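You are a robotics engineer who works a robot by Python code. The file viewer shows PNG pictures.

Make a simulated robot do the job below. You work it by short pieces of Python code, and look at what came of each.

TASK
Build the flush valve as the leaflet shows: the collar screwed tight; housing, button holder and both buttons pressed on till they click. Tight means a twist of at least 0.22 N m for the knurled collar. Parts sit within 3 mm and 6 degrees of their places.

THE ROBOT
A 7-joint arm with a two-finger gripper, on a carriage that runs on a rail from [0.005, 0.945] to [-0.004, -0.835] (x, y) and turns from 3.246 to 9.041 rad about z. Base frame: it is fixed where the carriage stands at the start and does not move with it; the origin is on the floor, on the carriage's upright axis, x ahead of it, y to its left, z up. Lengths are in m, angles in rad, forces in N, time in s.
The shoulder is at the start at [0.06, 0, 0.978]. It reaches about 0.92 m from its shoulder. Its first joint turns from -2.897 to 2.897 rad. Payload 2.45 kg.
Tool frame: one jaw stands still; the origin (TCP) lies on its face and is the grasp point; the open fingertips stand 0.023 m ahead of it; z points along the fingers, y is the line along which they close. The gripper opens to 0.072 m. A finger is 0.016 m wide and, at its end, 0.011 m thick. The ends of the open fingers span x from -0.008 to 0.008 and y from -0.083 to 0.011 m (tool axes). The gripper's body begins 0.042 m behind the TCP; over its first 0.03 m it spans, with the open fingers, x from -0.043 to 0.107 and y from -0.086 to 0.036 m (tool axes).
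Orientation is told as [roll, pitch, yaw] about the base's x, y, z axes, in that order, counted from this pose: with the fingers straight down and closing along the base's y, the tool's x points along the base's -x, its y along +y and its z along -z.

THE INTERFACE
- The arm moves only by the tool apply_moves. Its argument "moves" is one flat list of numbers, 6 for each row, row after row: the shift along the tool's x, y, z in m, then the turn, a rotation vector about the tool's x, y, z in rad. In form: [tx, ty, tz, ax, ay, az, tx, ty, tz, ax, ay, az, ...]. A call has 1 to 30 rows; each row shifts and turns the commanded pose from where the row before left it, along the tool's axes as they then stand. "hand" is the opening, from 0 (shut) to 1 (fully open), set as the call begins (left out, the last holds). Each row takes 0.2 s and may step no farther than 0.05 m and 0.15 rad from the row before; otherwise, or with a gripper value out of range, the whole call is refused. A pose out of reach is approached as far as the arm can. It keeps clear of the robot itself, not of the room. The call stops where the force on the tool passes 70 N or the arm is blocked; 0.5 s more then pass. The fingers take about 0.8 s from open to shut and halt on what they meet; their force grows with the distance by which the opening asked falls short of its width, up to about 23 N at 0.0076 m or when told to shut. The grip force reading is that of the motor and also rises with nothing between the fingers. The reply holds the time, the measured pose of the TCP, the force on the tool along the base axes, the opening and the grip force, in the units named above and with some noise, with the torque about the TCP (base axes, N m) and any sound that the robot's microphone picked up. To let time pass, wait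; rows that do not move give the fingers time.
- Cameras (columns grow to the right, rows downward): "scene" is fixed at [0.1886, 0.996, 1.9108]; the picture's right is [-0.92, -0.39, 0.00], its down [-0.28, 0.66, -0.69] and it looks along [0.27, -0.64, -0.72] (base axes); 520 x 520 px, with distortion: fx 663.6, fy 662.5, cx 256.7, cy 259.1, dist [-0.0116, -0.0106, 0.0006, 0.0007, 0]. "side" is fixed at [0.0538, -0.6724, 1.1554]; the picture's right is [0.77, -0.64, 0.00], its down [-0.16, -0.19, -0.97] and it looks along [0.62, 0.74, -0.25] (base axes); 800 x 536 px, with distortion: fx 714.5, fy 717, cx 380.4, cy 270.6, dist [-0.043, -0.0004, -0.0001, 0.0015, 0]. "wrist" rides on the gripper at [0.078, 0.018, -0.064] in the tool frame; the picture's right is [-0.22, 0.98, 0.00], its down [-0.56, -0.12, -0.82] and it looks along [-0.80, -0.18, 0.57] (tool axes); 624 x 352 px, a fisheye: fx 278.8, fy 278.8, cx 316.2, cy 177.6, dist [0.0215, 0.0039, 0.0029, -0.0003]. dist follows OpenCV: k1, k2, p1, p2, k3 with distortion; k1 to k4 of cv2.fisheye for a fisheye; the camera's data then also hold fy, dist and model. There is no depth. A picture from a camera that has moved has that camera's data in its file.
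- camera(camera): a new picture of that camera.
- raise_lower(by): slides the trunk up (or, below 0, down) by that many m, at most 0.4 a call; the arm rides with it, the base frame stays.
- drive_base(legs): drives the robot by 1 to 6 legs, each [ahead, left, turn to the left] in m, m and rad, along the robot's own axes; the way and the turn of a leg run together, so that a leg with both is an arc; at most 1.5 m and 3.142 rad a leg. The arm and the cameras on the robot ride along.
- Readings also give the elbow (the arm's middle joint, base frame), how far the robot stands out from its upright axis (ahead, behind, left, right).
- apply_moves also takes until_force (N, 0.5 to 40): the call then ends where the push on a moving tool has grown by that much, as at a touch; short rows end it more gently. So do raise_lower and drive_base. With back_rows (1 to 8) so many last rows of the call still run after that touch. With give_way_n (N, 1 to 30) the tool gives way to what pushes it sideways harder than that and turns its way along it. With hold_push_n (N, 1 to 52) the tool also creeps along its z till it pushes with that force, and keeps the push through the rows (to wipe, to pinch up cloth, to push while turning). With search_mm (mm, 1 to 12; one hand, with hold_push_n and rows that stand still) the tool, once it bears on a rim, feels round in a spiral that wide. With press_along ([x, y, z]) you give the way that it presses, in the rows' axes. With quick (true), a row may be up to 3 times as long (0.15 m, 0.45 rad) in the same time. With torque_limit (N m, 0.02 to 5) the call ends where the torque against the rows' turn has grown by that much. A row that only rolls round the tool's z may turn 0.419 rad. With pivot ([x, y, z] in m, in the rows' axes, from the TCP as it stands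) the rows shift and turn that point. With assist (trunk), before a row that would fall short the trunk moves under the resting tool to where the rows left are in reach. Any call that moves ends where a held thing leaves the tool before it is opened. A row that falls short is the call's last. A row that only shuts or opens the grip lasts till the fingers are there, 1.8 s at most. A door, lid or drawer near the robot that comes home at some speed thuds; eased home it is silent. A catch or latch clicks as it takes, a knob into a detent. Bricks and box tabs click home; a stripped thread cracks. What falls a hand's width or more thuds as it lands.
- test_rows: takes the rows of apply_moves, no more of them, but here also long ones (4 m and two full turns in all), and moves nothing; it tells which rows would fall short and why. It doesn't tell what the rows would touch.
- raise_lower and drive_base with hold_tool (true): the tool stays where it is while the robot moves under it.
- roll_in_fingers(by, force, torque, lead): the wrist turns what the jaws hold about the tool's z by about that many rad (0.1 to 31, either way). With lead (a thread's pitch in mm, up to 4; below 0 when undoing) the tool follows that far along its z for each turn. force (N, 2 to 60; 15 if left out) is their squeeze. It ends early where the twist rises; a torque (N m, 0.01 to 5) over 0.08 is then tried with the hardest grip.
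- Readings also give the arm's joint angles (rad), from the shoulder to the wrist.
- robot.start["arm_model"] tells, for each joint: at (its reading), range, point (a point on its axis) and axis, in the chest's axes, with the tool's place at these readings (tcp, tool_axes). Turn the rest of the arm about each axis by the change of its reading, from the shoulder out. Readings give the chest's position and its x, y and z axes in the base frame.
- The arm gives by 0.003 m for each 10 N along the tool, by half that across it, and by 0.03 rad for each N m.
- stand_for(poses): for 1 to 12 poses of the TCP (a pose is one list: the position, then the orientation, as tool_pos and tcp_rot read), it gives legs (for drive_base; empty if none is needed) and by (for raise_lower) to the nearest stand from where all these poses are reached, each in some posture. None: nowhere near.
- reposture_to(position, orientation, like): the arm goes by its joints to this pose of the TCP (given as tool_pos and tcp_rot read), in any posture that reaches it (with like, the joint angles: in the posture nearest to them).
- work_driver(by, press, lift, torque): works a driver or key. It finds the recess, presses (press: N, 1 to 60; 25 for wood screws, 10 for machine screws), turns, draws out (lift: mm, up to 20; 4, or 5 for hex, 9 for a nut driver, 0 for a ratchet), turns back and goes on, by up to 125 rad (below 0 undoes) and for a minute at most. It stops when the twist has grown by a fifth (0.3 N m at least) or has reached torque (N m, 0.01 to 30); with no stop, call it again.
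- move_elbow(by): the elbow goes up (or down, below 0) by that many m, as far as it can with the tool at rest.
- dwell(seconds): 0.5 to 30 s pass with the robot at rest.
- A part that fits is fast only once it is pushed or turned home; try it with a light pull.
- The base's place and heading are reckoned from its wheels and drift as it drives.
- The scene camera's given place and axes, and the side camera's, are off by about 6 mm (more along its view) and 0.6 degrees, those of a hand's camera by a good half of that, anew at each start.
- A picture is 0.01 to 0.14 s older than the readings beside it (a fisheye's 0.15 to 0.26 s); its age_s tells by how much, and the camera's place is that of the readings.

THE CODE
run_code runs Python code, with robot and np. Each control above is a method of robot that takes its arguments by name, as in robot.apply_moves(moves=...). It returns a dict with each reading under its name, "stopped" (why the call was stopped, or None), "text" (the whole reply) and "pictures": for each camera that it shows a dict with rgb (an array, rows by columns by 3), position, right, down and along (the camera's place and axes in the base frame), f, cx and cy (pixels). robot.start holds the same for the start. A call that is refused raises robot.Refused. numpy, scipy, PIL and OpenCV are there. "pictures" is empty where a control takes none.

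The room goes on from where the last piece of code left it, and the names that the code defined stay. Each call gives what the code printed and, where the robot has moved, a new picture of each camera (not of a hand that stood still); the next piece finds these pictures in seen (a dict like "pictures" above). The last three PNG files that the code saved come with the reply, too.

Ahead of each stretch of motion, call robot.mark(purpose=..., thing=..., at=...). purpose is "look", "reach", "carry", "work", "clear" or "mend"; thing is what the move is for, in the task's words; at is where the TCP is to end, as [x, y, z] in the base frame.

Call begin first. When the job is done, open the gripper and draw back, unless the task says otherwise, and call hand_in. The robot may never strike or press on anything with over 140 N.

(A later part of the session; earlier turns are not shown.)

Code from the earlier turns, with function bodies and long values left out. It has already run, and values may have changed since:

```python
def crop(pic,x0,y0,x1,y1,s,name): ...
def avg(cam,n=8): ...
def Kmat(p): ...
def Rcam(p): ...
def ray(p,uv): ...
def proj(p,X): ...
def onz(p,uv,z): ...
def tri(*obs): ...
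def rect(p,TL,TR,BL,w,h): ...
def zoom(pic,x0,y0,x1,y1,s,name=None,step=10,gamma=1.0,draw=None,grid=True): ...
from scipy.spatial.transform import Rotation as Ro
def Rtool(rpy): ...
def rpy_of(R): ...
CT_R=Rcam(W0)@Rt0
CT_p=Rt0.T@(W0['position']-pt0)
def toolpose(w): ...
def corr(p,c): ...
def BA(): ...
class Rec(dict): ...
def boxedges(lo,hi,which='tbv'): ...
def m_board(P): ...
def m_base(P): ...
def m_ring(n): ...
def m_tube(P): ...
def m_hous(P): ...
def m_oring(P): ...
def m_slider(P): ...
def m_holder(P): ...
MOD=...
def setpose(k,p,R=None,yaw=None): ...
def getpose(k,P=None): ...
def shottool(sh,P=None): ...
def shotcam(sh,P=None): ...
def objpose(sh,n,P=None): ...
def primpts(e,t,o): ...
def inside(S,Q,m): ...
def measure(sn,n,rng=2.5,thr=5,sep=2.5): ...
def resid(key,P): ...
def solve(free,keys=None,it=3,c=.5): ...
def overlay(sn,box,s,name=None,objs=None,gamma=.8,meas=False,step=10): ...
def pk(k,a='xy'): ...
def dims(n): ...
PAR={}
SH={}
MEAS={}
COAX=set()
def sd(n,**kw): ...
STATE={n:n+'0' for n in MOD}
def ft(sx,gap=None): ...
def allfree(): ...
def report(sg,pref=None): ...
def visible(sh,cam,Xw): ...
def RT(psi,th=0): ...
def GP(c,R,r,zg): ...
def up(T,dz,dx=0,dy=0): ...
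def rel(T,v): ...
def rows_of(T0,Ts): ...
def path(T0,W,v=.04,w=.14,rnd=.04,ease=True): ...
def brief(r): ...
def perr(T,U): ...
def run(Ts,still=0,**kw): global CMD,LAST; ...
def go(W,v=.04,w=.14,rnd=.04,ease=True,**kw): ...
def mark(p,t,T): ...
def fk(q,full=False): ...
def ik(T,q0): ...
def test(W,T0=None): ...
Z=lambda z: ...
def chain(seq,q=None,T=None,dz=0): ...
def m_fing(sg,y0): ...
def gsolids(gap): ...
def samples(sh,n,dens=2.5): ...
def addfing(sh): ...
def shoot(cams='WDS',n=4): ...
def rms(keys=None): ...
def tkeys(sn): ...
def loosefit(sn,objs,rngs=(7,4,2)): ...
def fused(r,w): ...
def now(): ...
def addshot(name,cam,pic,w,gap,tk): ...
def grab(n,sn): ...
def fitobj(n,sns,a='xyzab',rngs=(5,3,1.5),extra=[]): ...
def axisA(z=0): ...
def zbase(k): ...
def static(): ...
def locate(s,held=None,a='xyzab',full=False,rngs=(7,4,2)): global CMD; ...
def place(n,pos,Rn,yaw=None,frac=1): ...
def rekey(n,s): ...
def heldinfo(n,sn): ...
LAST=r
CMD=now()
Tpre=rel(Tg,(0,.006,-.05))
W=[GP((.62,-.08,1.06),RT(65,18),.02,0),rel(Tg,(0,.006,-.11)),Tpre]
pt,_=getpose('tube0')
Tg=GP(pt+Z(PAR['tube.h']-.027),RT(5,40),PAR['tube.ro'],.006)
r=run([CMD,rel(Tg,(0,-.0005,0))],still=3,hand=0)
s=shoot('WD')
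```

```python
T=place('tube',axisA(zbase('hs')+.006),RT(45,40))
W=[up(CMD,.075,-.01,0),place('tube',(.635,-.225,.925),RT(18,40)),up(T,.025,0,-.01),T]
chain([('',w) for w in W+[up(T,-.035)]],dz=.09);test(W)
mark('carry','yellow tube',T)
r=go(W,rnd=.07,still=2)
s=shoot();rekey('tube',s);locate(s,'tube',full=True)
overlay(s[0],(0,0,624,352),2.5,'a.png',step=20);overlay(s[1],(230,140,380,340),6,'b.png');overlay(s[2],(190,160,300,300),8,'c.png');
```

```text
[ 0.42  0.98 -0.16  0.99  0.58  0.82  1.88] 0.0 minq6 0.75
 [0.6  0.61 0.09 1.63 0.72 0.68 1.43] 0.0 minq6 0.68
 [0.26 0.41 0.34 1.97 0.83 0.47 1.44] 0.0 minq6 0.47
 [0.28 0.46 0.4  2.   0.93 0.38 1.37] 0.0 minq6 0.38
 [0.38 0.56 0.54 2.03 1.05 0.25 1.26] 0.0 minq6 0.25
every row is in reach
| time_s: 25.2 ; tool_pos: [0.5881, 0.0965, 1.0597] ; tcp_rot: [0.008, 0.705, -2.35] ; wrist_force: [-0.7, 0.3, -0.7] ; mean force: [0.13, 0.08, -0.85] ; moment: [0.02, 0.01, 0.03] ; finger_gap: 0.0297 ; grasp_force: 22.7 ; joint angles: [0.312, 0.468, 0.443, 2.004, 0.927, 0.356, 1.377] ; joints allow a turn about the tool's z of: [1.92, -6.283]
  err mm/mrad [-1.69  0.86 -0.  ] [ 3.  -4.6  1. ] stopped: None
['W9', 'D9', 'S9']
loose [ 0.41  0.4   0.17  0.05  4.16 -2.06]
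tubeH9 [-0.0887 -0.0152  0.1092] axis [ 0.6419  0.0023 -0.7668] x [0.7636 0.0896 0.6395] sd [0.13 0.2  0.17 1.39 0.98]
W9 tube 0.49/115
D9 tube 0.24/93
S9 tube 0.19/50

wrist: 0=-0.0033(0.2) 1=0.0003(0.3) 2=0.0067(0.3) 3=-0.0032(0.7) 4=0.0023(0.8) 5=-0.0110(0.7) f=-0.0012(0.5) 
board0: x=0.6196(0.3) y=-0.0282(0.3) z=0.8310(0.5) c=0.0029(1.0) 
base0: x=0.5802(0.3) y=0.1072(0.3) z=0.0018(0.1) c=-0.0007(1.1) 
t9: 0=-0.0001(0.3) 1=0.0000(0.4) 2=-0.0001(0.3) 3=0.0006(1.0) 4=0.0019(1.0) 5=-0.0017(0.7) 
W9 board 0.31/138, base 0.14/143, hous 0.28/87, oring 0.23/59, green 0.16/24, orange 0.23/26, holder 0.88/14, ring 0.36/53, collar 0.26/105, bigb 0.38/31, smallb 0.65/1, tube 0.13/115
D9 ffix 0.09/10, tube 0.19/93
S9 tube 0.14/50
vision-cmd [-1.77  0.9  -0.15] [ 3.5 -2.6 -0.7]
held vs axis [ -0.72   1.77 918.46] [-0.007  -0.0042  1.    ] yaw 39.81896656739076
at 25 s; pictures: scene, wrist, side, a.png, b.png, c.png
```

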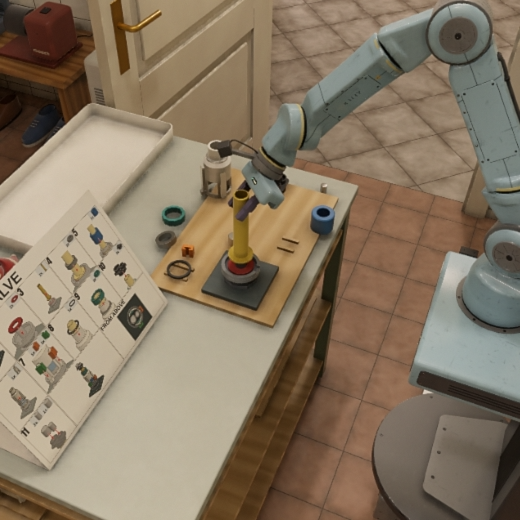

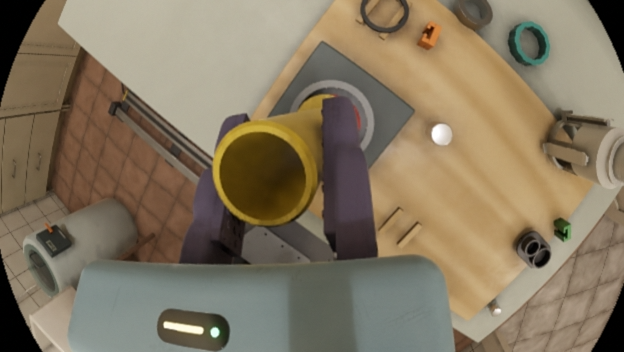

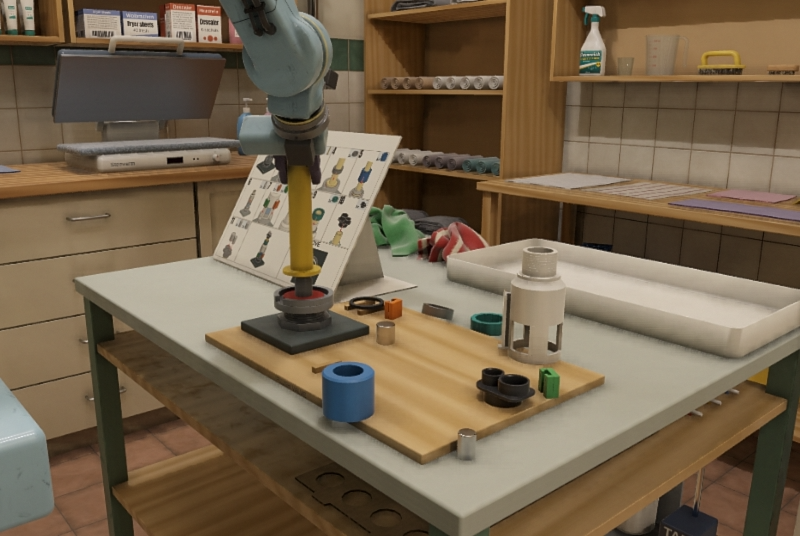

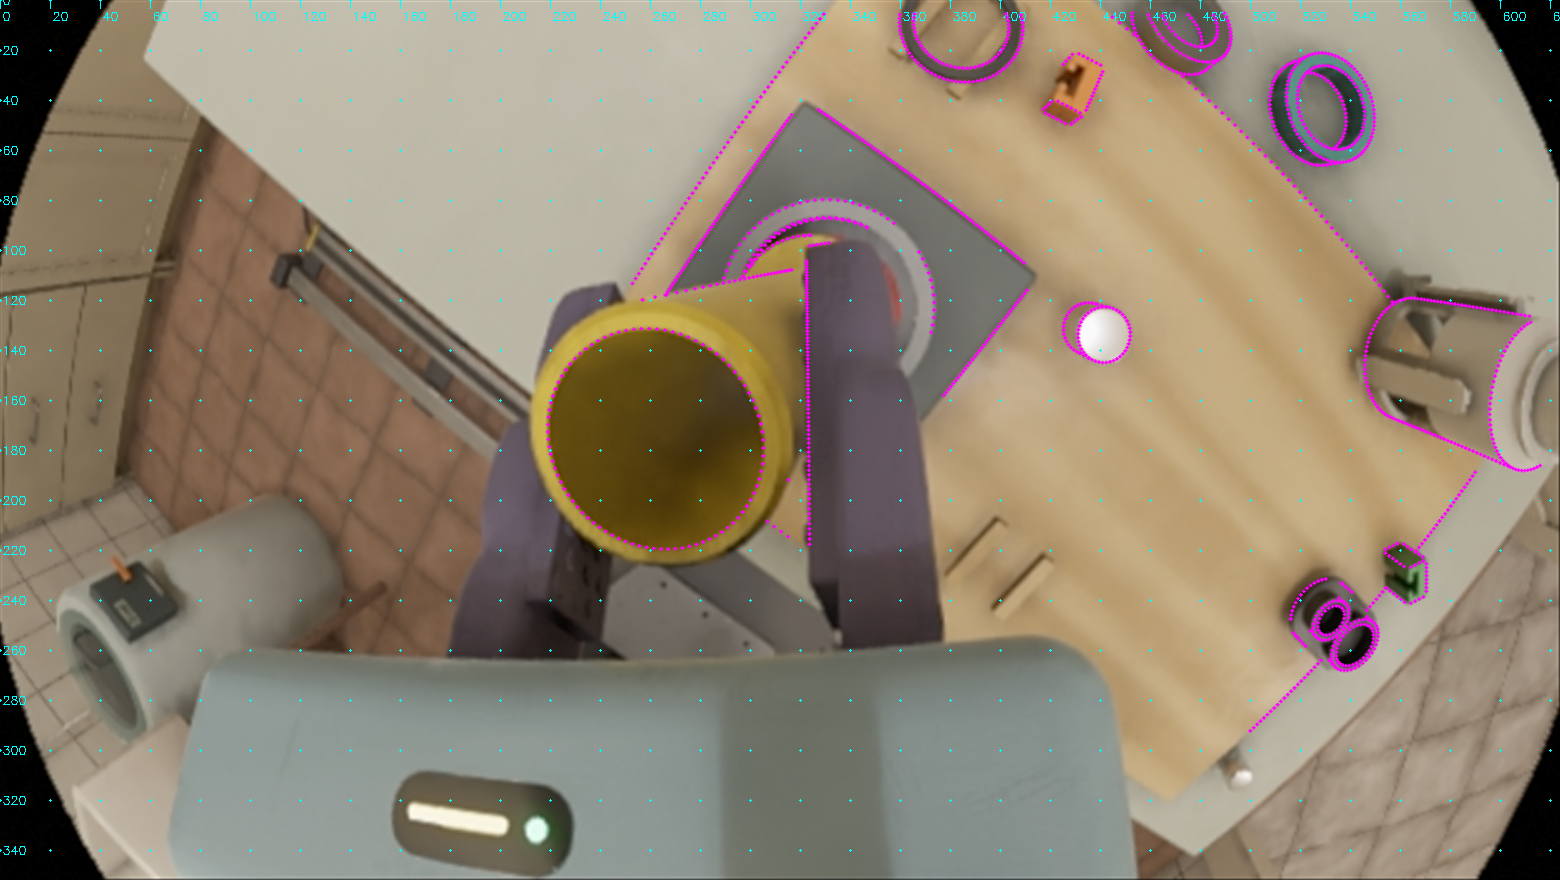

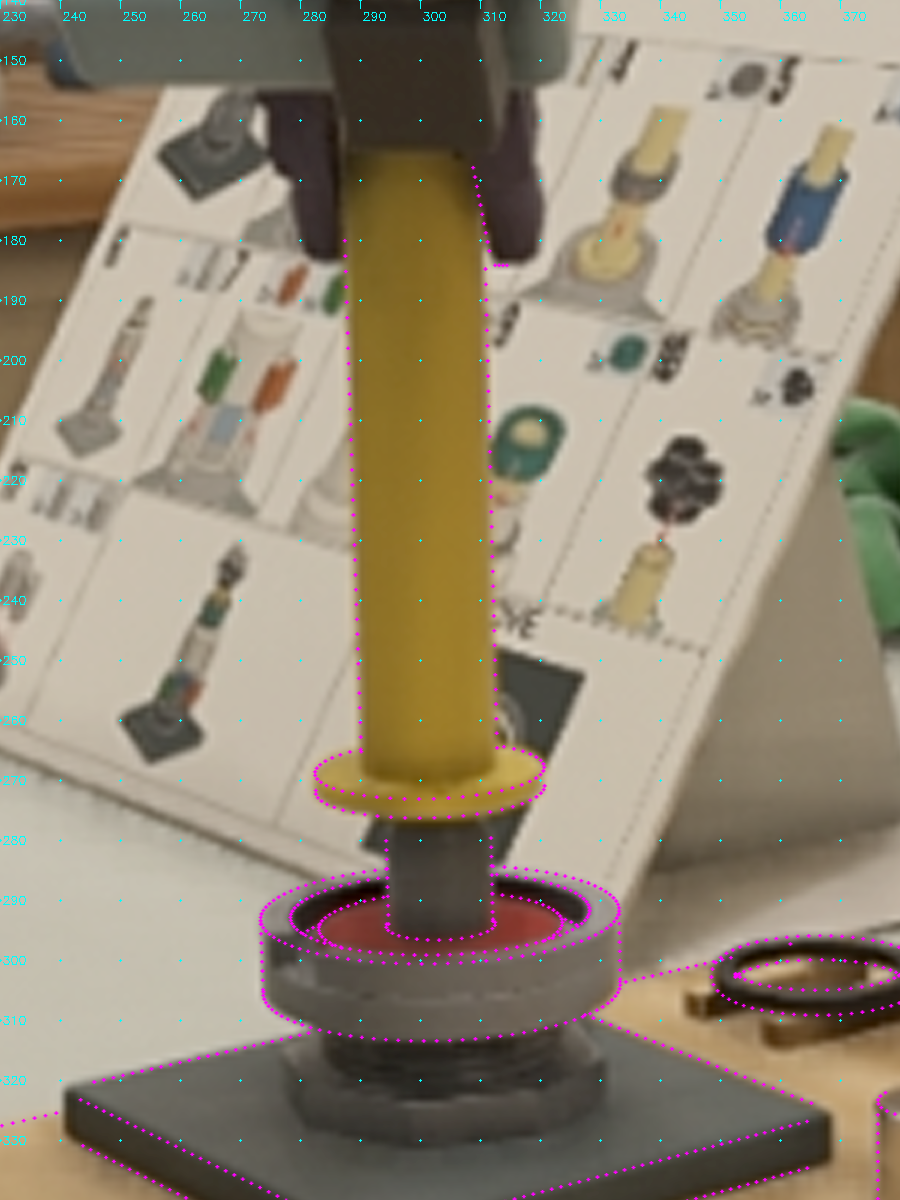

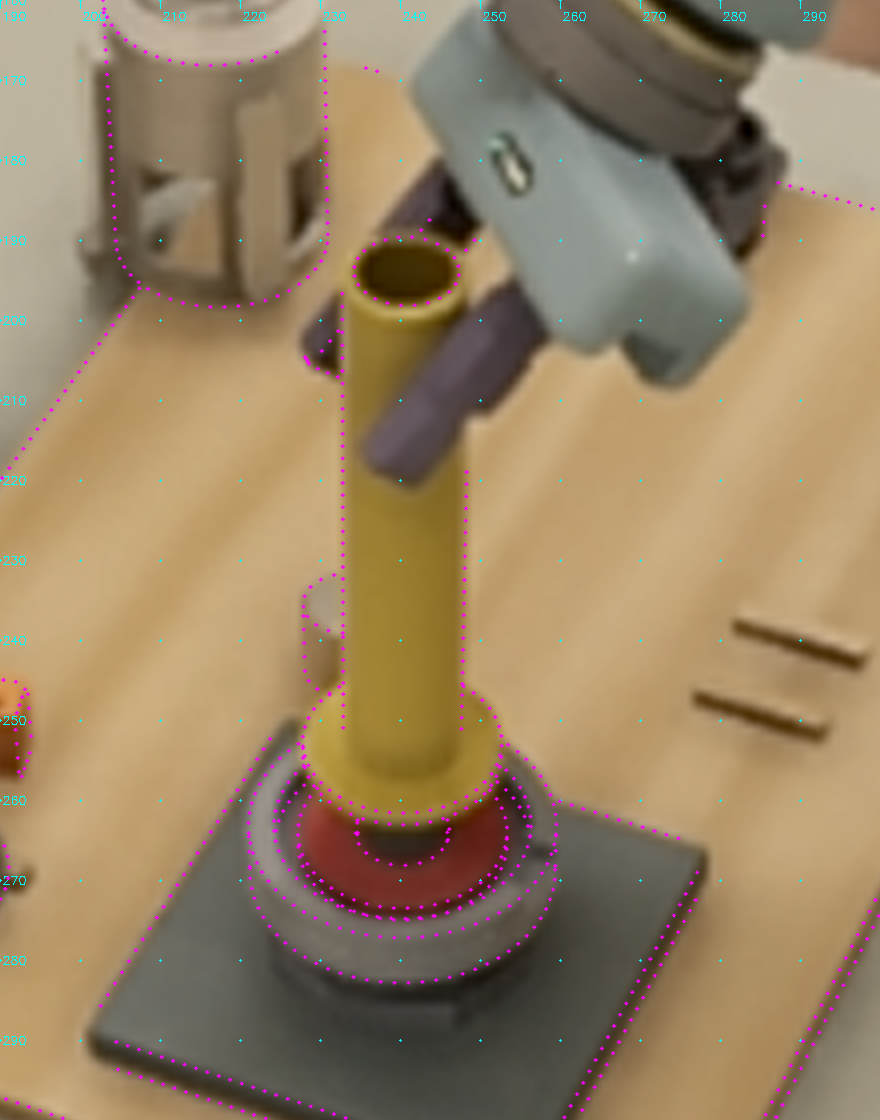

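```python
zseat=zbase('hf')+PAR['seal.h'];print(zseat)
T1=place('tube',axisA(zbase('hs')+.003),RT(45,40));T2=place('tube',axisA(zseat-.002),RT(45,40))
mark('carry','yellow tube',T2)
r=run([T1,up(T1,-.002)]+path(up(T1,-.002),[T2],v=.004,ease=False),until_force=7)
s=shoot();rekey('tube',s);locate(s,'tube')
overlay(s[1],(230,140,380,340),6,'b.png');overlay(s[2],(190,160,300,300),8,'c.png');
```

```text
0.88635425144209
| time_s: 27.6 ; tool_pos: [0.5901, 0.0949, 1.0269] ; tcp_rot: [0.002, 0.7, -2.353] ; wrist_force: [0.0, 0.3, 4.0] ; moment: [0.07, 0.15, 0.02] ; finger_gap: 0.0297 ; grasp_force: 22.7 ; joint angles: [0.377, 0.553, 0.531, 2.021, 1.028, 0.258, 1.276] ; joints allow a turn about the tool's z of: [2.094, -6.283]
  err mm/mrad [ 0.16 -1.03  1.61] [ 3.7 -1.6  1.4] stopped: None
['W10', 'D10', 'S10']
loose [ 0.97  0.05  0.05 -1.44  5.47 -2.85]
tubeH10 [-0.0886 -0.0154  0.1092] axis [ 0.6407  0.0039 -0.7677] x [0.7644 0.0896 0.6384] sd [0.13 0.21 0.16 1.33 1.03]
W10 tube 0.12/115
D10 tube 0.27/87
S10 tube 0.23/48

t10: 0=0.0002(0.1) 1=-0.0002(0.1) 2=-0.0001(0.2) 3=-0.0004(0.7) 4=0.0024(0.7) 5=-0.0023(0.4) 
W10 board 0.33/133, base 0.11/150, hous 0.28/55, oring 0.24/44, green 0.23/25, orange 0.20/28, holder 0.64/10, seal 2.08/14, ring 0.16/32, collar 0.28/118, bigb 0.39/35, smallb 0.76/5, tube 0.12/115
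D10 ffix 0.14/9, tube 0.24/87
S10 tube 0.17/48
vision-cmd [ 0.38 -1.2   1.55] [ 3.3  0.8 -0.9]
held vs axis [  0.25  -0.48 886.2 ] [ 0.0014 -0.0051  1.    ] yaw 39.804001194891605
at 28 s; pictures: scene, wrist, side, b.png, c.png
```

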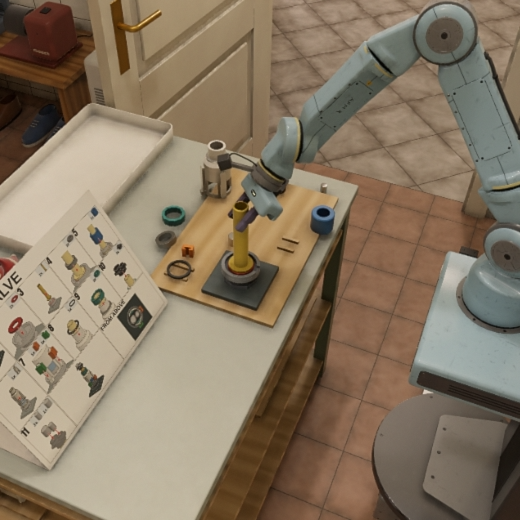

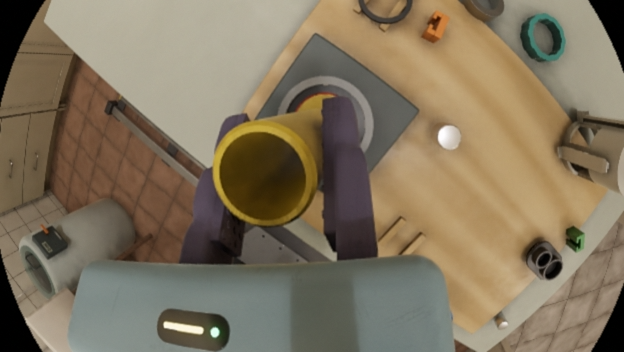

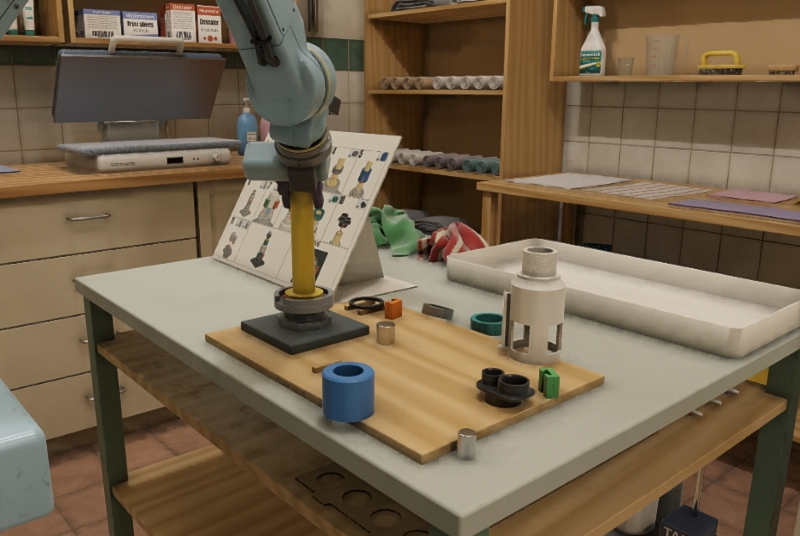

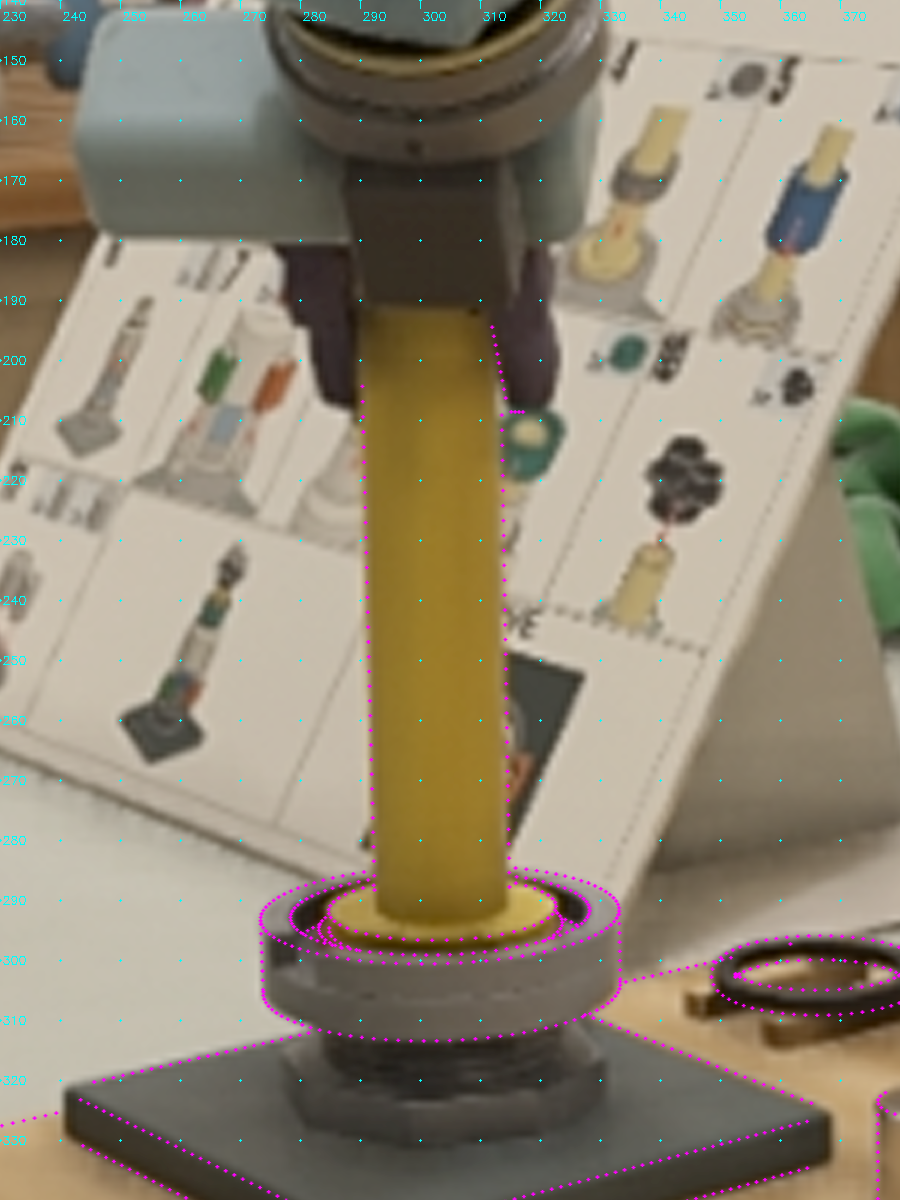

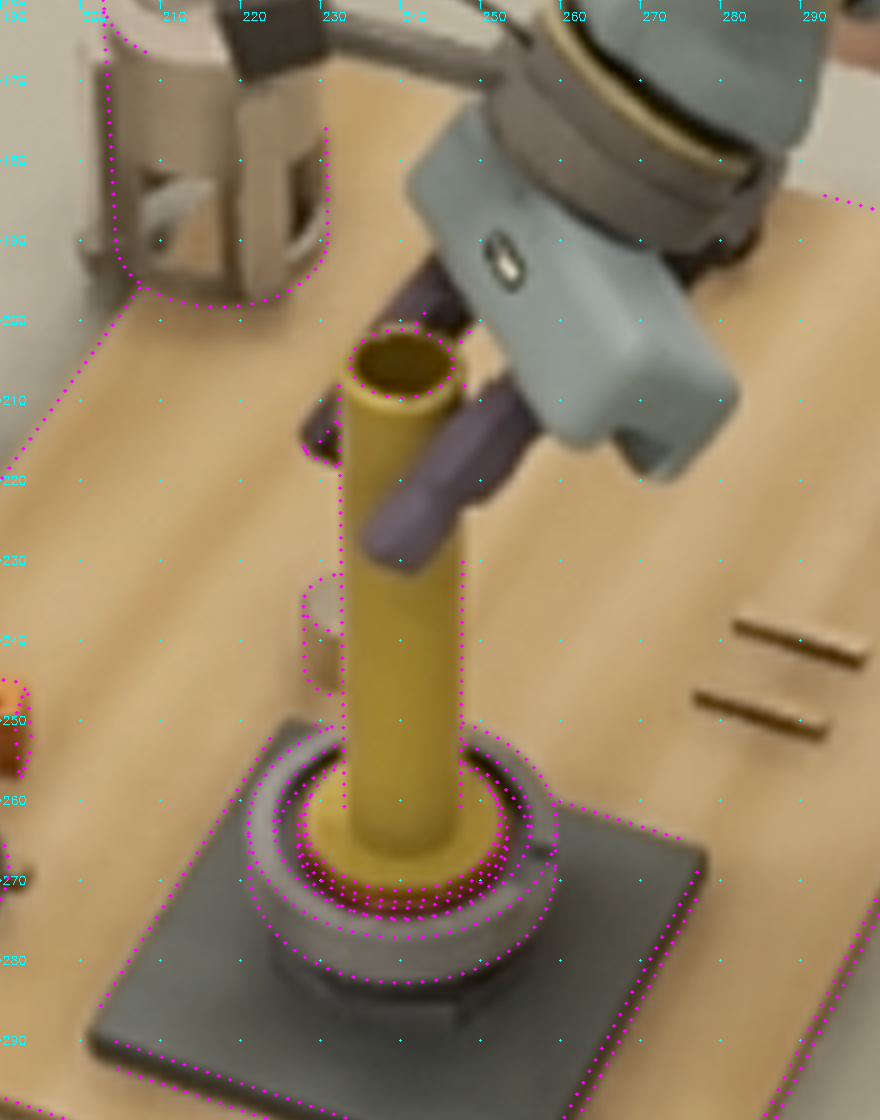

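```python
lib7=r'''
def sdf(S,Q):
    d=np.full(len(Q),9.)
    for s in S:
        if s[0]=='box':
            lo,hi=np.array(s[1]),np.array(s[2]);q=abs(Q-(lo+hi)/2)-(hi-lo)/2
        else:
            q=np.c_[np.hypot(Q[:,0]-s[1],Q[:,1]-s[2])-s[5],abs(Q[:,2]-(s[3]+s[4])/2)-(s[4]-s[3])/2]
        d=np.minimum(d,np.linalg.norm(np.maximum(q,0),axis=1)+np.minimum(q.max(1),0))
    return d
def boxpts(lo,hi,h=.004):
    g=[np.linspace(a,b,max(2,int(np.ceil((b-a)/h))+1)) for a,b in zip(lo,hi)];Q=np.stack(np.meshgrid(*g),-1).reshape(-1,3)
    return Q[((Q==np.array(lo))|(Q==np.array(hi))).any(1)]
def cylpts(r,z0,z1,h=.005):
    a,z=np.meshgrid(np.arange(0,6.28,h/r),np.linspace(z0,z1,int((z1-z0)/h)+2));return np.c_[r*np.cos(a.ravel()),r*np.sin(a.ravel()),z.ravel()]
def gpts(gap):
    cam=boxpts((-.016,-.016,-.026),(.016,.016,.006))@CT_R+CT_p
    return dict(ffix=np.r_[boxpts((-.008,0,0),(.008,.011,.023),.002),boxpts((-.008,0,-.042),(.008,.016,0))],fmov=np.r_[boxpts((-.008,-gap-.011,0),(.008,-gap,.023),.002),boxpts((-.008,-gap-.016,-.042),(.008,-gap,0))],
      body=boxpts((-.02,-.08,-.08),(.02,.033,-.042)),box=boxpts((-.044,-.017,-.09),(-.02,.017,-.052)),cam=np.r_[cam,boxpts((.03,0,-.1),(.085,.026,-.072))],wrist=np.r_[cylpts(.036,-.11,-.08),cylpts(.045,-.14,-.11)])
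def obstacles(skip=()):
    O={n:(getpose(STATE[n]),MOD[n](PAR)[1]) for n in static() if n not in skip}
    zt=PAR['board0:z']-PAR['board.h'];I=(np.zeros(3),np.eye(3))
    O['table']=(I,[('box',(.42,-.33,.7),(1.3,.8,zt))]);O['tray']=(I,[('box',TRAY[0],TRAY[1])])
    O['leaflet']=((np.array([.715,.2,zt]),Ro.from_euler('y',.48).as_matrix()),[('box',(-.003,0,0),(.15,.44,.3))])
    return O
def clear(Ts,gap,skip=(),held=None,arm=True,lim=.03,q=None):
    G=gpts(gap);O=obstacles(skip);best={}
    if held:
        p,R=getpose(STATE[held]);G['held']=p+np.concatenate([boxpts(s[1],s[2]) if s[0]=='box' else cylpts(s[5],s[3],s[4])+[s[1],s[2],0] for s in MOD[held](PAR)[1]])@R.T
    q=np.array(LAST['joint angles']) if q is None else q;dz=LAST['chest position'][2]-.9774;emax=0
    for i,T in enumerate(Ts):
        Wp={g:(T[0]+Q@T[1].T,0) for g,Q in G.items()}
        if arm:
            q,e=ik(up(T,-dz),q);emax=max(e,emax);J=fk(q,True)[1]+Z(dz);Wp['forearm']=(np.linspace(J[3],J[5],40),.055)
        for g,(Q,rad) in Wp.items():
            for n,((p,R),S) in O.items():
                if sdf(S,((Q.mean(0)-p)@R)[None])[0]>.3: continue
                d=sdf(S,(Q-p)@R).min()-rad
                if d<best.get((g,n),(lim,))[0]:best[(g,n)]=(d,i)
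    print('q',np.round(q,2),'ikerr %.3f'%emax,'n',len(Ts),'; '.join('%s-%s %.1f@%d'%(*k,v[0]*1000,v[1]) for k,v in sorted(best.items(),key=lambda kv:kv[1])))
    return q
def release(n,sn):
    p,R=objpose(SH[sn],n);k=n+'P'+sn[1:];setpose(k,p-axisA(PAR['board0:z']),R);COAX.add(k);STATE[n]=k
'''
open('lib7.py','w').write(lib7);exec(lib7)
Sc=shotcam('S0');Dc=shotcam('D0')
print(onz(Dc,np.array([(447,279),(735,359),(600,317)]),.82),onz(Sc,np.array([(172,139),(100,200)]),.82))
TRAY=((.94,-.30,.8),(1.25,.2,.865))
release('tube',s[0])
pr,Rr=getpose('ring0');print(pr,Rr[:,2],PAR['ring.ro'],PAR['ring.h'],PAR['board0:z']-PAR['board.h'])
v=np.cross([0,0,1],Rr[:,2]);Rr=Ro.from_rotvec(v/np.linalg.norm(v)*np.arccos(Rr[2,2])).as_matrix()
for psi in(0,15,30):
  for th in(42,):
    Tg=GP(pr+Rr[:,2]*.0105,Rr@RT(psi,th),.0235,.017)
    W=[rel(CMD,(0,.006,0)),rel(CMD,(0,.006,-.05)),(np.array([.66,.0,1.06]),RT(30,32)),up(Tg,.09,0,-.005),rel(Tg,(0,.004,0))]
    print(psi,th);clear(path(CMD,W)[3:],.06,skip=['ring'],lim=.05)
```

```text
[[ 0.9693  0.2124  0.82  ]
 [ 0.9698 -0.3165  0.82  ]
 [ 0.9888 -0.0994  0.82  ]] [[ 0.9668 -0.3093  0.82  ]
 [ 1.0121 -0.0119  0.82  ]]
[0.7885 0.0573 0.8254] [0.2861 0.0024 0.9582] 0.023718800121735953 0.014086083059251433 0.8197313346388378
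0 42
q [-0.24  1.17 -0.4   1.19  0.58  0.53  2.57] ikerr 0.000 n 10 forearm-tube 1.9@9; fmov-tube 6.1@0; fmov-table 6.8@9; ffix-table 7.0@9; fmov-board 13.9@9; ffix-board 14.2@9; ffix-collar 19.3@9; body-orange 27.2@9; box-orange 34.2@9; fmov-orange 36.3@9; body-oring 40.3@9; fmov-oring 41.1@9; body-tube 42.6@2; box-board 48.0@9; body-board 49.1@9
15 42
q [-0.08  1.17 -0.19  1.12  0.55  0.6   2.24] ikerr 0.000 n 10 ffix-table 4.1@9; fmov-board 5.7@9; fmov-tube 7.7@0; fmov-table 9.2@9; ffix-collar 18.8@9; ffix-board 19.9@9; body-orange 26.4@9; fmov-orange 29.1@9; forearm-tube 36.9@9; fmov-oring 37.0@9; body-tube 43.4@1; box-board 44.1@9; body-board 44.4@9; body-collar 45.1@9; body-oring 45.7@9
30 42
q [ 0.03  1.23 -0.05  0.99  0.46  0.79  1.96] ikerr 0.000 n 11 fmov-tube -1.1@0; fmov-board 0.8@10; ffix-table 1.4@10; fmov-table 11.4@10; ffix-collar 12.9@10; fmov-orange 20.5@10; ffix-board 26.1@10; body-orange 28.6@10; body-collar 33.1@10; fmov-oring 36.8@10; box-board 38.8@10; body-board 41.4@10; body-tube 44.9@1; box-collar 45.8@10; body-table 49.9@10
at 28 s; pictures: none, as the robot has not moved
```

```python
Tg=GP(pr+Rr[:,2]*.010,Rr@RT(16,42),.0235,.017)
Tpre=up(rel(Tg,(0,.005,0)),.045)
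pre=[CMD,rel(CMD,(0,.001,0)),rel(CMD,(0,.005,-.003))]
Ts=pre+path(pre[-1],[rel(CMD,(0,.007,-.07)),(np.array([.68,.0,1.04]),RT(28,32)),up(Tpre,.06,-.01),Tpre],rnd=.03)
clear(Ts[2:],.058,skip=[],lim=.04)
mark('clear','yellow tube',Ts[5])
r=run(Ts[:6],hand=.06/.072)
mark('reach','grey ring',Tg)
r=run(Ts[6:],still=1)
print(r['elbow'])
s=shoot();locate(s,full=True)
overlay(s[0],(0,0,624,352),2.5,'a.png',step=20);
```

```text
q [-0.09  1.1  -0.21  1.13  0.5   0.68  2.24] ikerr 0.000 n 14 fmov-tube -3.7@4; ffix-tube 4.5@0; body-tube 17.6@0; ffix-ring 29.7@13; fmov-ring 31.7@13; ffix-collar 37.5@13; box-tube 37.6@0
| time_s: 30.1 ; tool_pos: [0.5773, 0.0507, 1.0736] ; tcp_rot: [0.006, 0.68, -2.38] ; wrist_force: [0.2, 0.2, 0.0] ; moment: [-0.05, -0.02, -0.02] ; finger_gap: 0.0595 ; grasp_force: 0.1 ; joint angles: [0.363, 0.408, 0.38, 2.019, 0.831, 0.464, 1.388] ; joints allow a turn about the tool's z of: [1.92, -6.283]
  err mm/mrad [-0.42 -1.12  0.03] [-7.9 -1.8  3.1] stopped: None
| time_s: 32.6 ; tool_pos: [0.7937, 0.0251, 0.891] ; tcp_rot: [-0.081, 0.456, -2.903] ; wrist_force: [0.1, -0.6, -0.8] ; moment: [0.02, -0.02, 0.02] ; finger_gap: 0.0595 ; grasp_force: 0.0 ; joint angles: [-0.098, 1.108, -0.23, 1.124, 0.538, 0.682, 2.21] ; joints allow a turn about the tool's z of: [1.047, -6.109]
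  err mm/mrad [ 1.32 -1.76 -1.83] [-2.1 -5.9  5. ] stopped: None
[0.4376, 0.0277, 1.2153]
['W11', 'D11', 'S11']
loose [-0.24  0.74 -1.62 -0.39  0.32 -3.31]

wrist: 0=-0.0033(0.1) 1=0.0003(0.3) 2=0.0069(0.3) 3=-0.0032(0.6) 4=0.0021(0.7) 5=-0.0106(0.7) f=-0.0015(0.4) 
board0: x=0.6197(0.2) y=-0.0283(0.2) z=0.8311(0.5) c=0.0028(0.9) 
base0: x=0.5803(0.3) y=0.1071(0.3) z=0.0019(0.1) c=-0.0010(1.1) 
t11: 0=-0.0002(0.3) 1=0.0006(0.3) 2=-0.0011(0.3) 3=0.0001(0.9) 4=-0.0012(1.3) 5=-0.0024(0.8) 
W11 board 0.44/107, hous 0.35/84, oring 0.40/43, orange 0.22/58, holder 0.26/27, ring 0.37/145, collar 0.60/224
D11 ffix 0.12/10
vision-cmd [ 1.14 -1.19 -2.95] [-2.  -7.1  2.6]
at 33 s; pictures: scene, wrist, side, a.png
```

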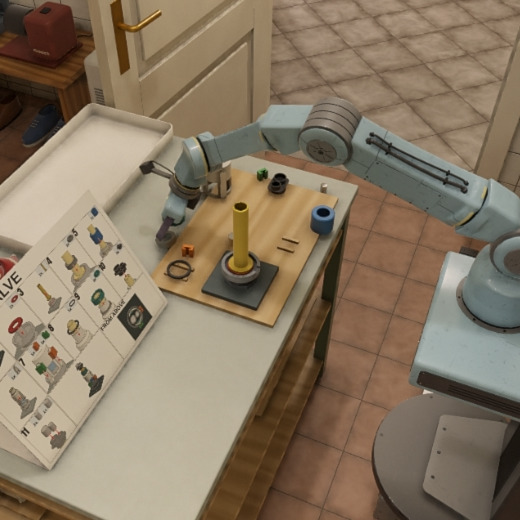

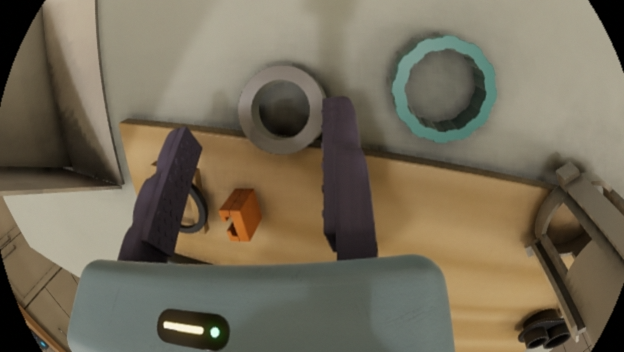

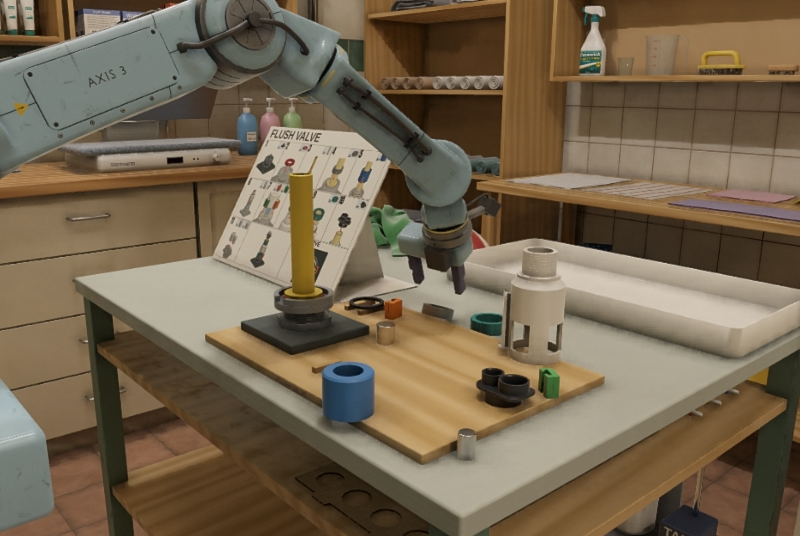

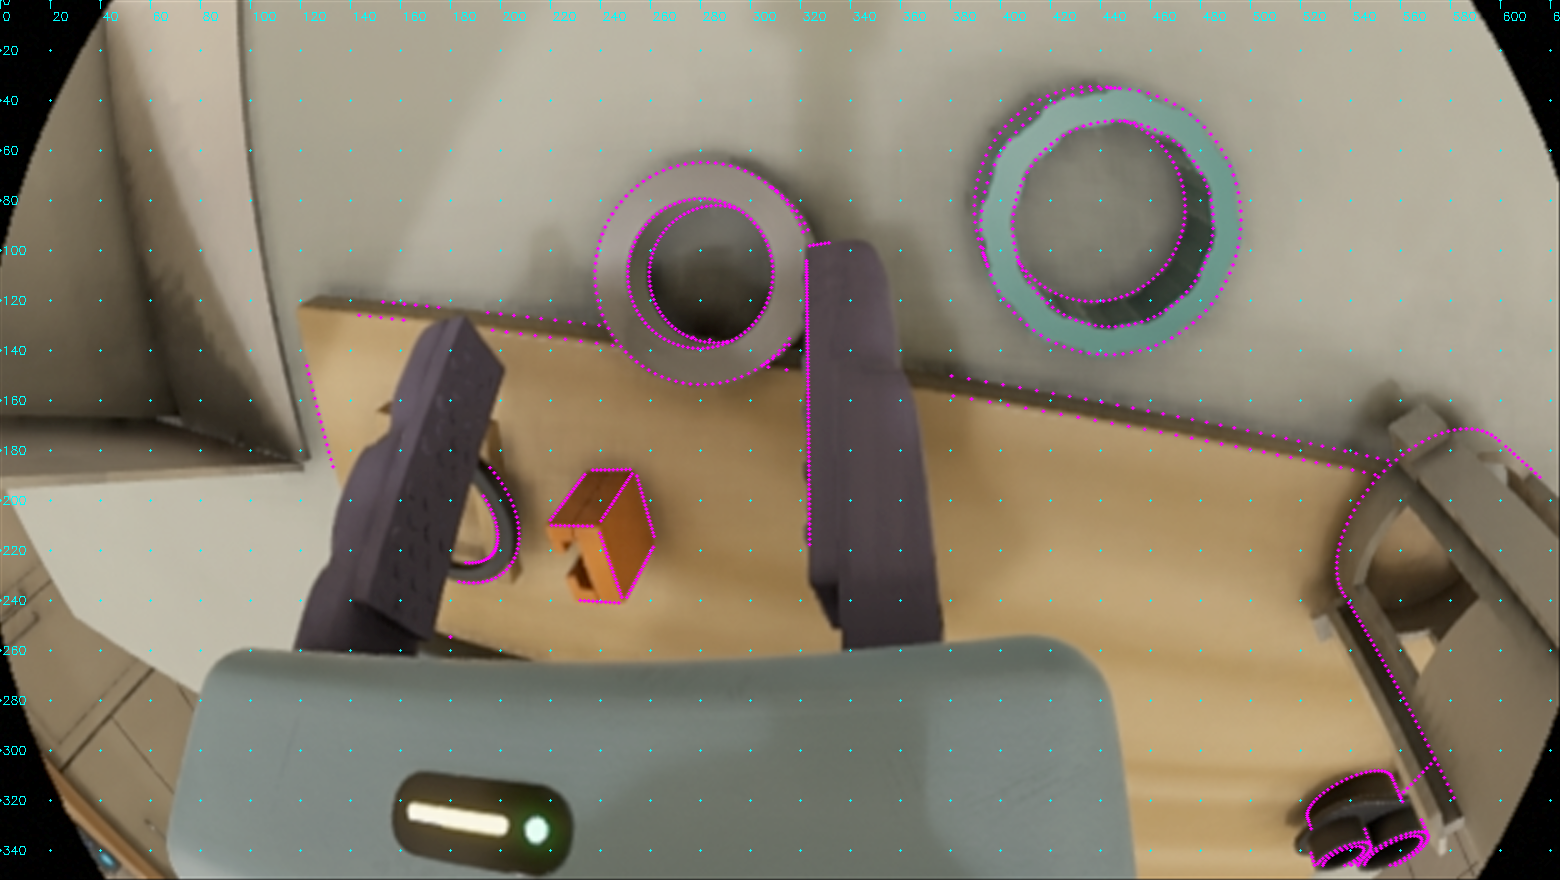

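```python
print(getpose(STATE['tube']))
release('tube',s[0])
for sn in s: SH[sn]['objs']['tube']=STATE['tube']
fitobj('tube',s[1:],a='xyzab',rngs=(2.5,1.5))
for sn in s[1:]: measure(sn,'base',2);rms([(sn,'base')]);MEAS.pop((sn,'base'))
overlay(s[1],(230,140,380,360),5,'b.png',objs=['tube','base']);zoom(SH[s[0]]['pic'],490,130,624,352,6,'c.png',gamma=.7)
pr,Rr=getpose('ring0');print(pr,Rr[:,2],PAR['ring.ro'],PAR['ring.ri'],PAR['ring.h'],PAR['board0:z']-PAR['board.h'])
v=np.cross([0,0,1],Rr[:,2]);Rr=Ro.from_rotvec(v/np.linalg.norm(v)*np.arccos(Rr[2,2])).as_matrix()
Tg=GP(pr+Rr[:,2]*.010,Rr@RT(16,42),.0235,.017)
clear(path(CMD,[rel(Tg,(0,.004,0)),Tg],v=.015,rnd=.005),.06)
```

```text
(array([0.5805, 0.1066, 0.8863]), array([[ 0.7682, -0.6402,  0.0014],
       [ 0.6402,  0.7682, -0.0051],
       [ 0.0021,  0.0048,  1.    ]]))
tubeP11 [0.5802 0.1072 0.8864] axis [-0.0002  0.0007  1.    ] x [ 0.7682  0.6402 -0.0003] sd [0.29 0.45 0.14 3.17 3.66]
D11 tube 0.16/124
S11 tube 0.20/56
D11 base 0.27/177
S11 base 0.08/103
[0.7884 0.0572 0.8257] [ 0.2875 -0.0012  0.9578] 0.02373264124166754 0.015945317710733178 0.014056125131055471 0.819921577709468
q [-0.09  1.17 -0.2   1.12  0.58  0.62  2.2 ] ikerr 0.000 n 6 ffix-ring -0.2@5; ffix-table 3.7@4; fmov-board 3.9@5; fmov-ring 8.9@3; fmov-table 9.4@4; ffix-board 18.8@5; ffix-collar 19.0@4; body-orange 26.2@5; fmov-orange 28.3@5
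at 33 s; pictures: b.png, c.png
```

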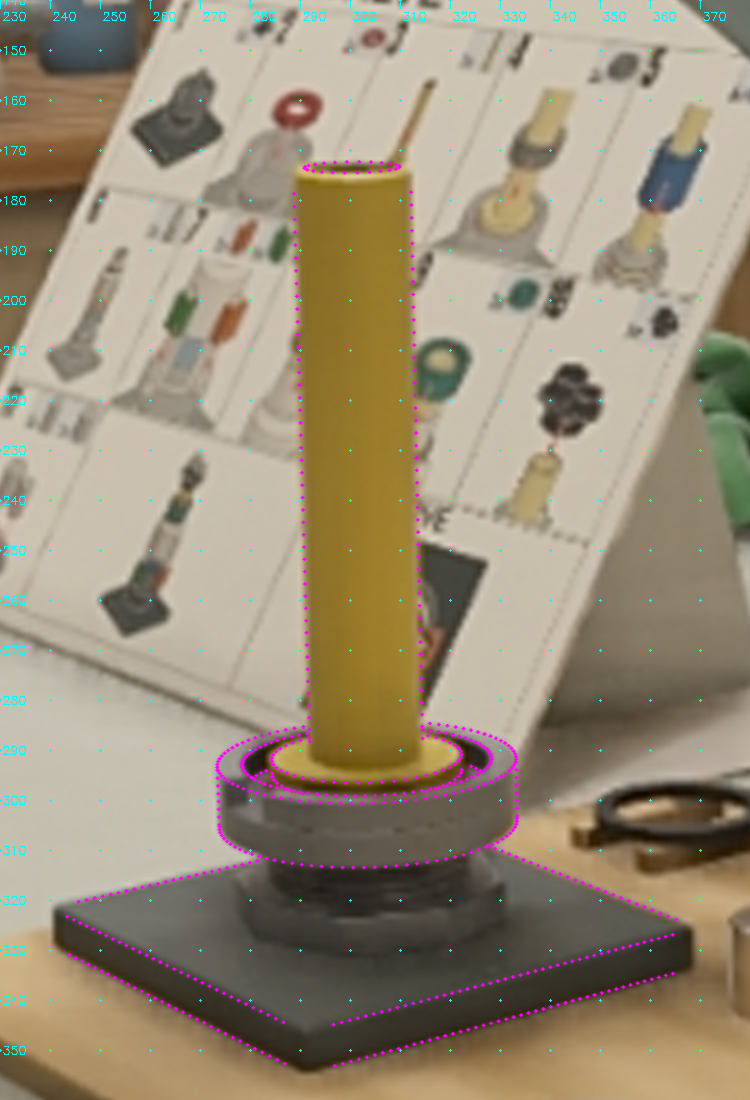

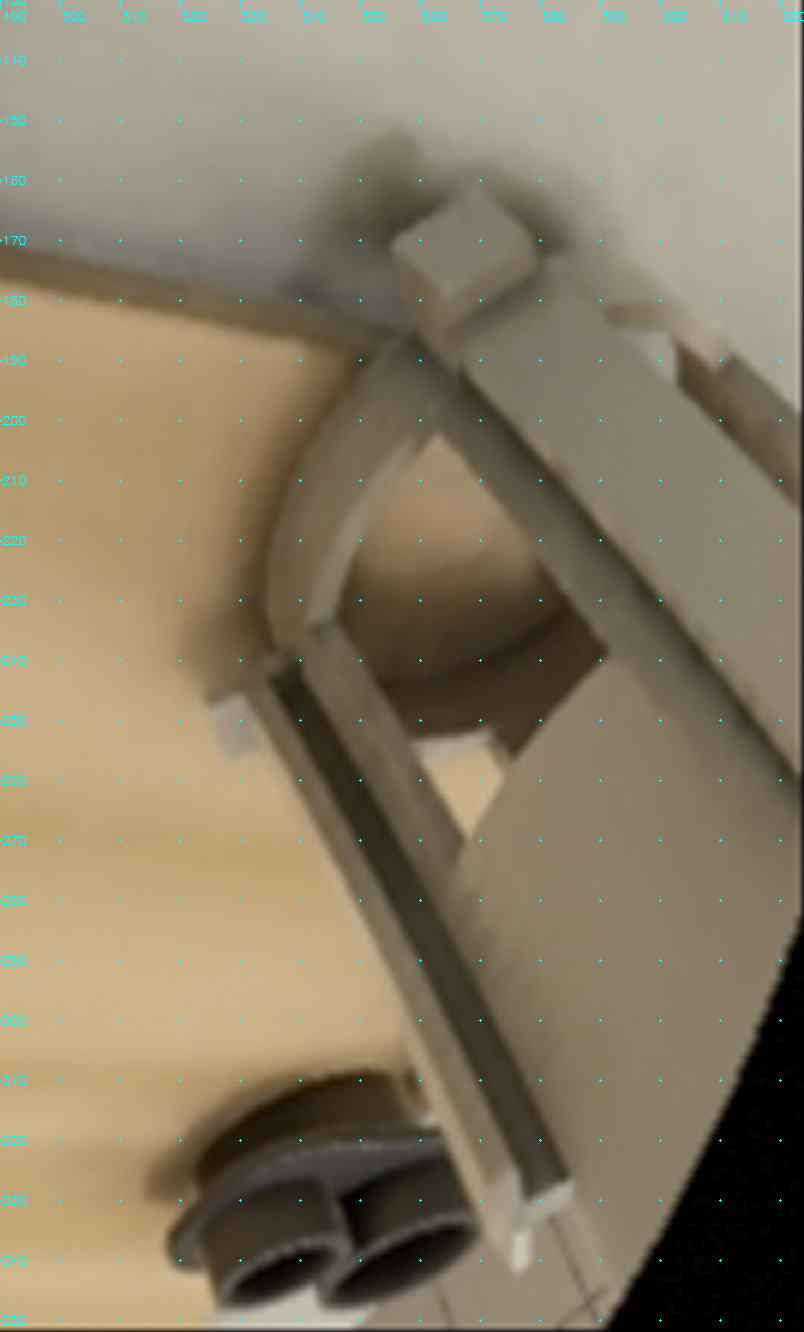

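```python
r=go([rel(Tg,(0,.004,-.002)),rel(Tg,(0,.0008,0))],v=.018,rnd=.005)
assert not r['stopped']
r=run([CMD,rel(Tg,(0,-.0003,0))],still=3,hand=0)
s=shoot('WD');grab('ring',s[0]);rekey('ring',s);locate(s,'ring')
overlay(s[0],(0,0,624,352),2.5,'a.png',step=20);
```

```text
| time_s: 33.9 ; tool_pos: [0.7896, 0.0309, 0.8504] ; tcp_rot: [-0.088, 0.445, -2.916] ; wrist_force: [0.1, 0.8, -0.5] ; moment: [-0.02, -0.03, 0.03] ; finger_gap: 0.0595 ; grasp_force: 0.1 ; joint angles: [-0.098, 1.168, -0.211, 1.124, 0.578, 0.625, 2.208] ; joints allow a turn about the tool's z of: [1.047, -6.283]
  err mm/mrad [-1.39  0.57  1.45] [-2.7  5.8 -3.4] stopped: None
| time_s: 35.5 ; tool_pos: [0.7905, 0.0322, 0.8496] ; tcp_rot: [-0.087, 0.442, -2.914] ; wrist_force: [-0.4, -0.3, -0.1] ; mean force: [-0.19, 0.4, -0.09] ; moment: [-0.03, -0.02, 0.02] ; finger_gap: 0.047 ; grasp_force: 22.8 ; joint angles: [-0.086, 1.164, -0.182, 1.124, 0.534, 0.613, 2.238] ; joints allow a turn about the tool's z of: [1.047, -6.283]
  err mm/mrad [-0.6   0.44  1.33] [-4.7  6.8 -1.6] stopped: None
['W12', 'D12']
loose [-0.63  0.25 -0.52  0.14 -5.27 -2.31]
ringH12 [-0.0055 -0.0237  0.0249] axis [ 0.6657  0.0229 -0.7459] x [0.7136 0.2729 0.6453] sd [0.18 0.11 0.16 7.08 8.45]
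W12 ring 0.20/173
D12 ring 0.46/16

t12: 0=-0.0006(0.1) 1=0.0002(0.1) 2=-0.0008(0.1) 3=0.0010(0.6) 4=-0.0018(1.2) 5=-0.0028(0.6) 
W12 board 0.54/112, hous 1.31/37, oring 0.36/57, orange 0.36/37, holder 0.10/6, collar 0.74/221, ring 0.20/173
D12 ffix 0.25/9, ring 0.45/16
vision-cmd [-1.24  0.6   0.51] [-3.8  5.  -4.3]
held vs axis [208.02 -48.52 826.26] [ 0.2942 -0.0219  0.9555] yaw -0.1334760081758586
at 36 s; pictures: scene, wrist, side, a.png
```

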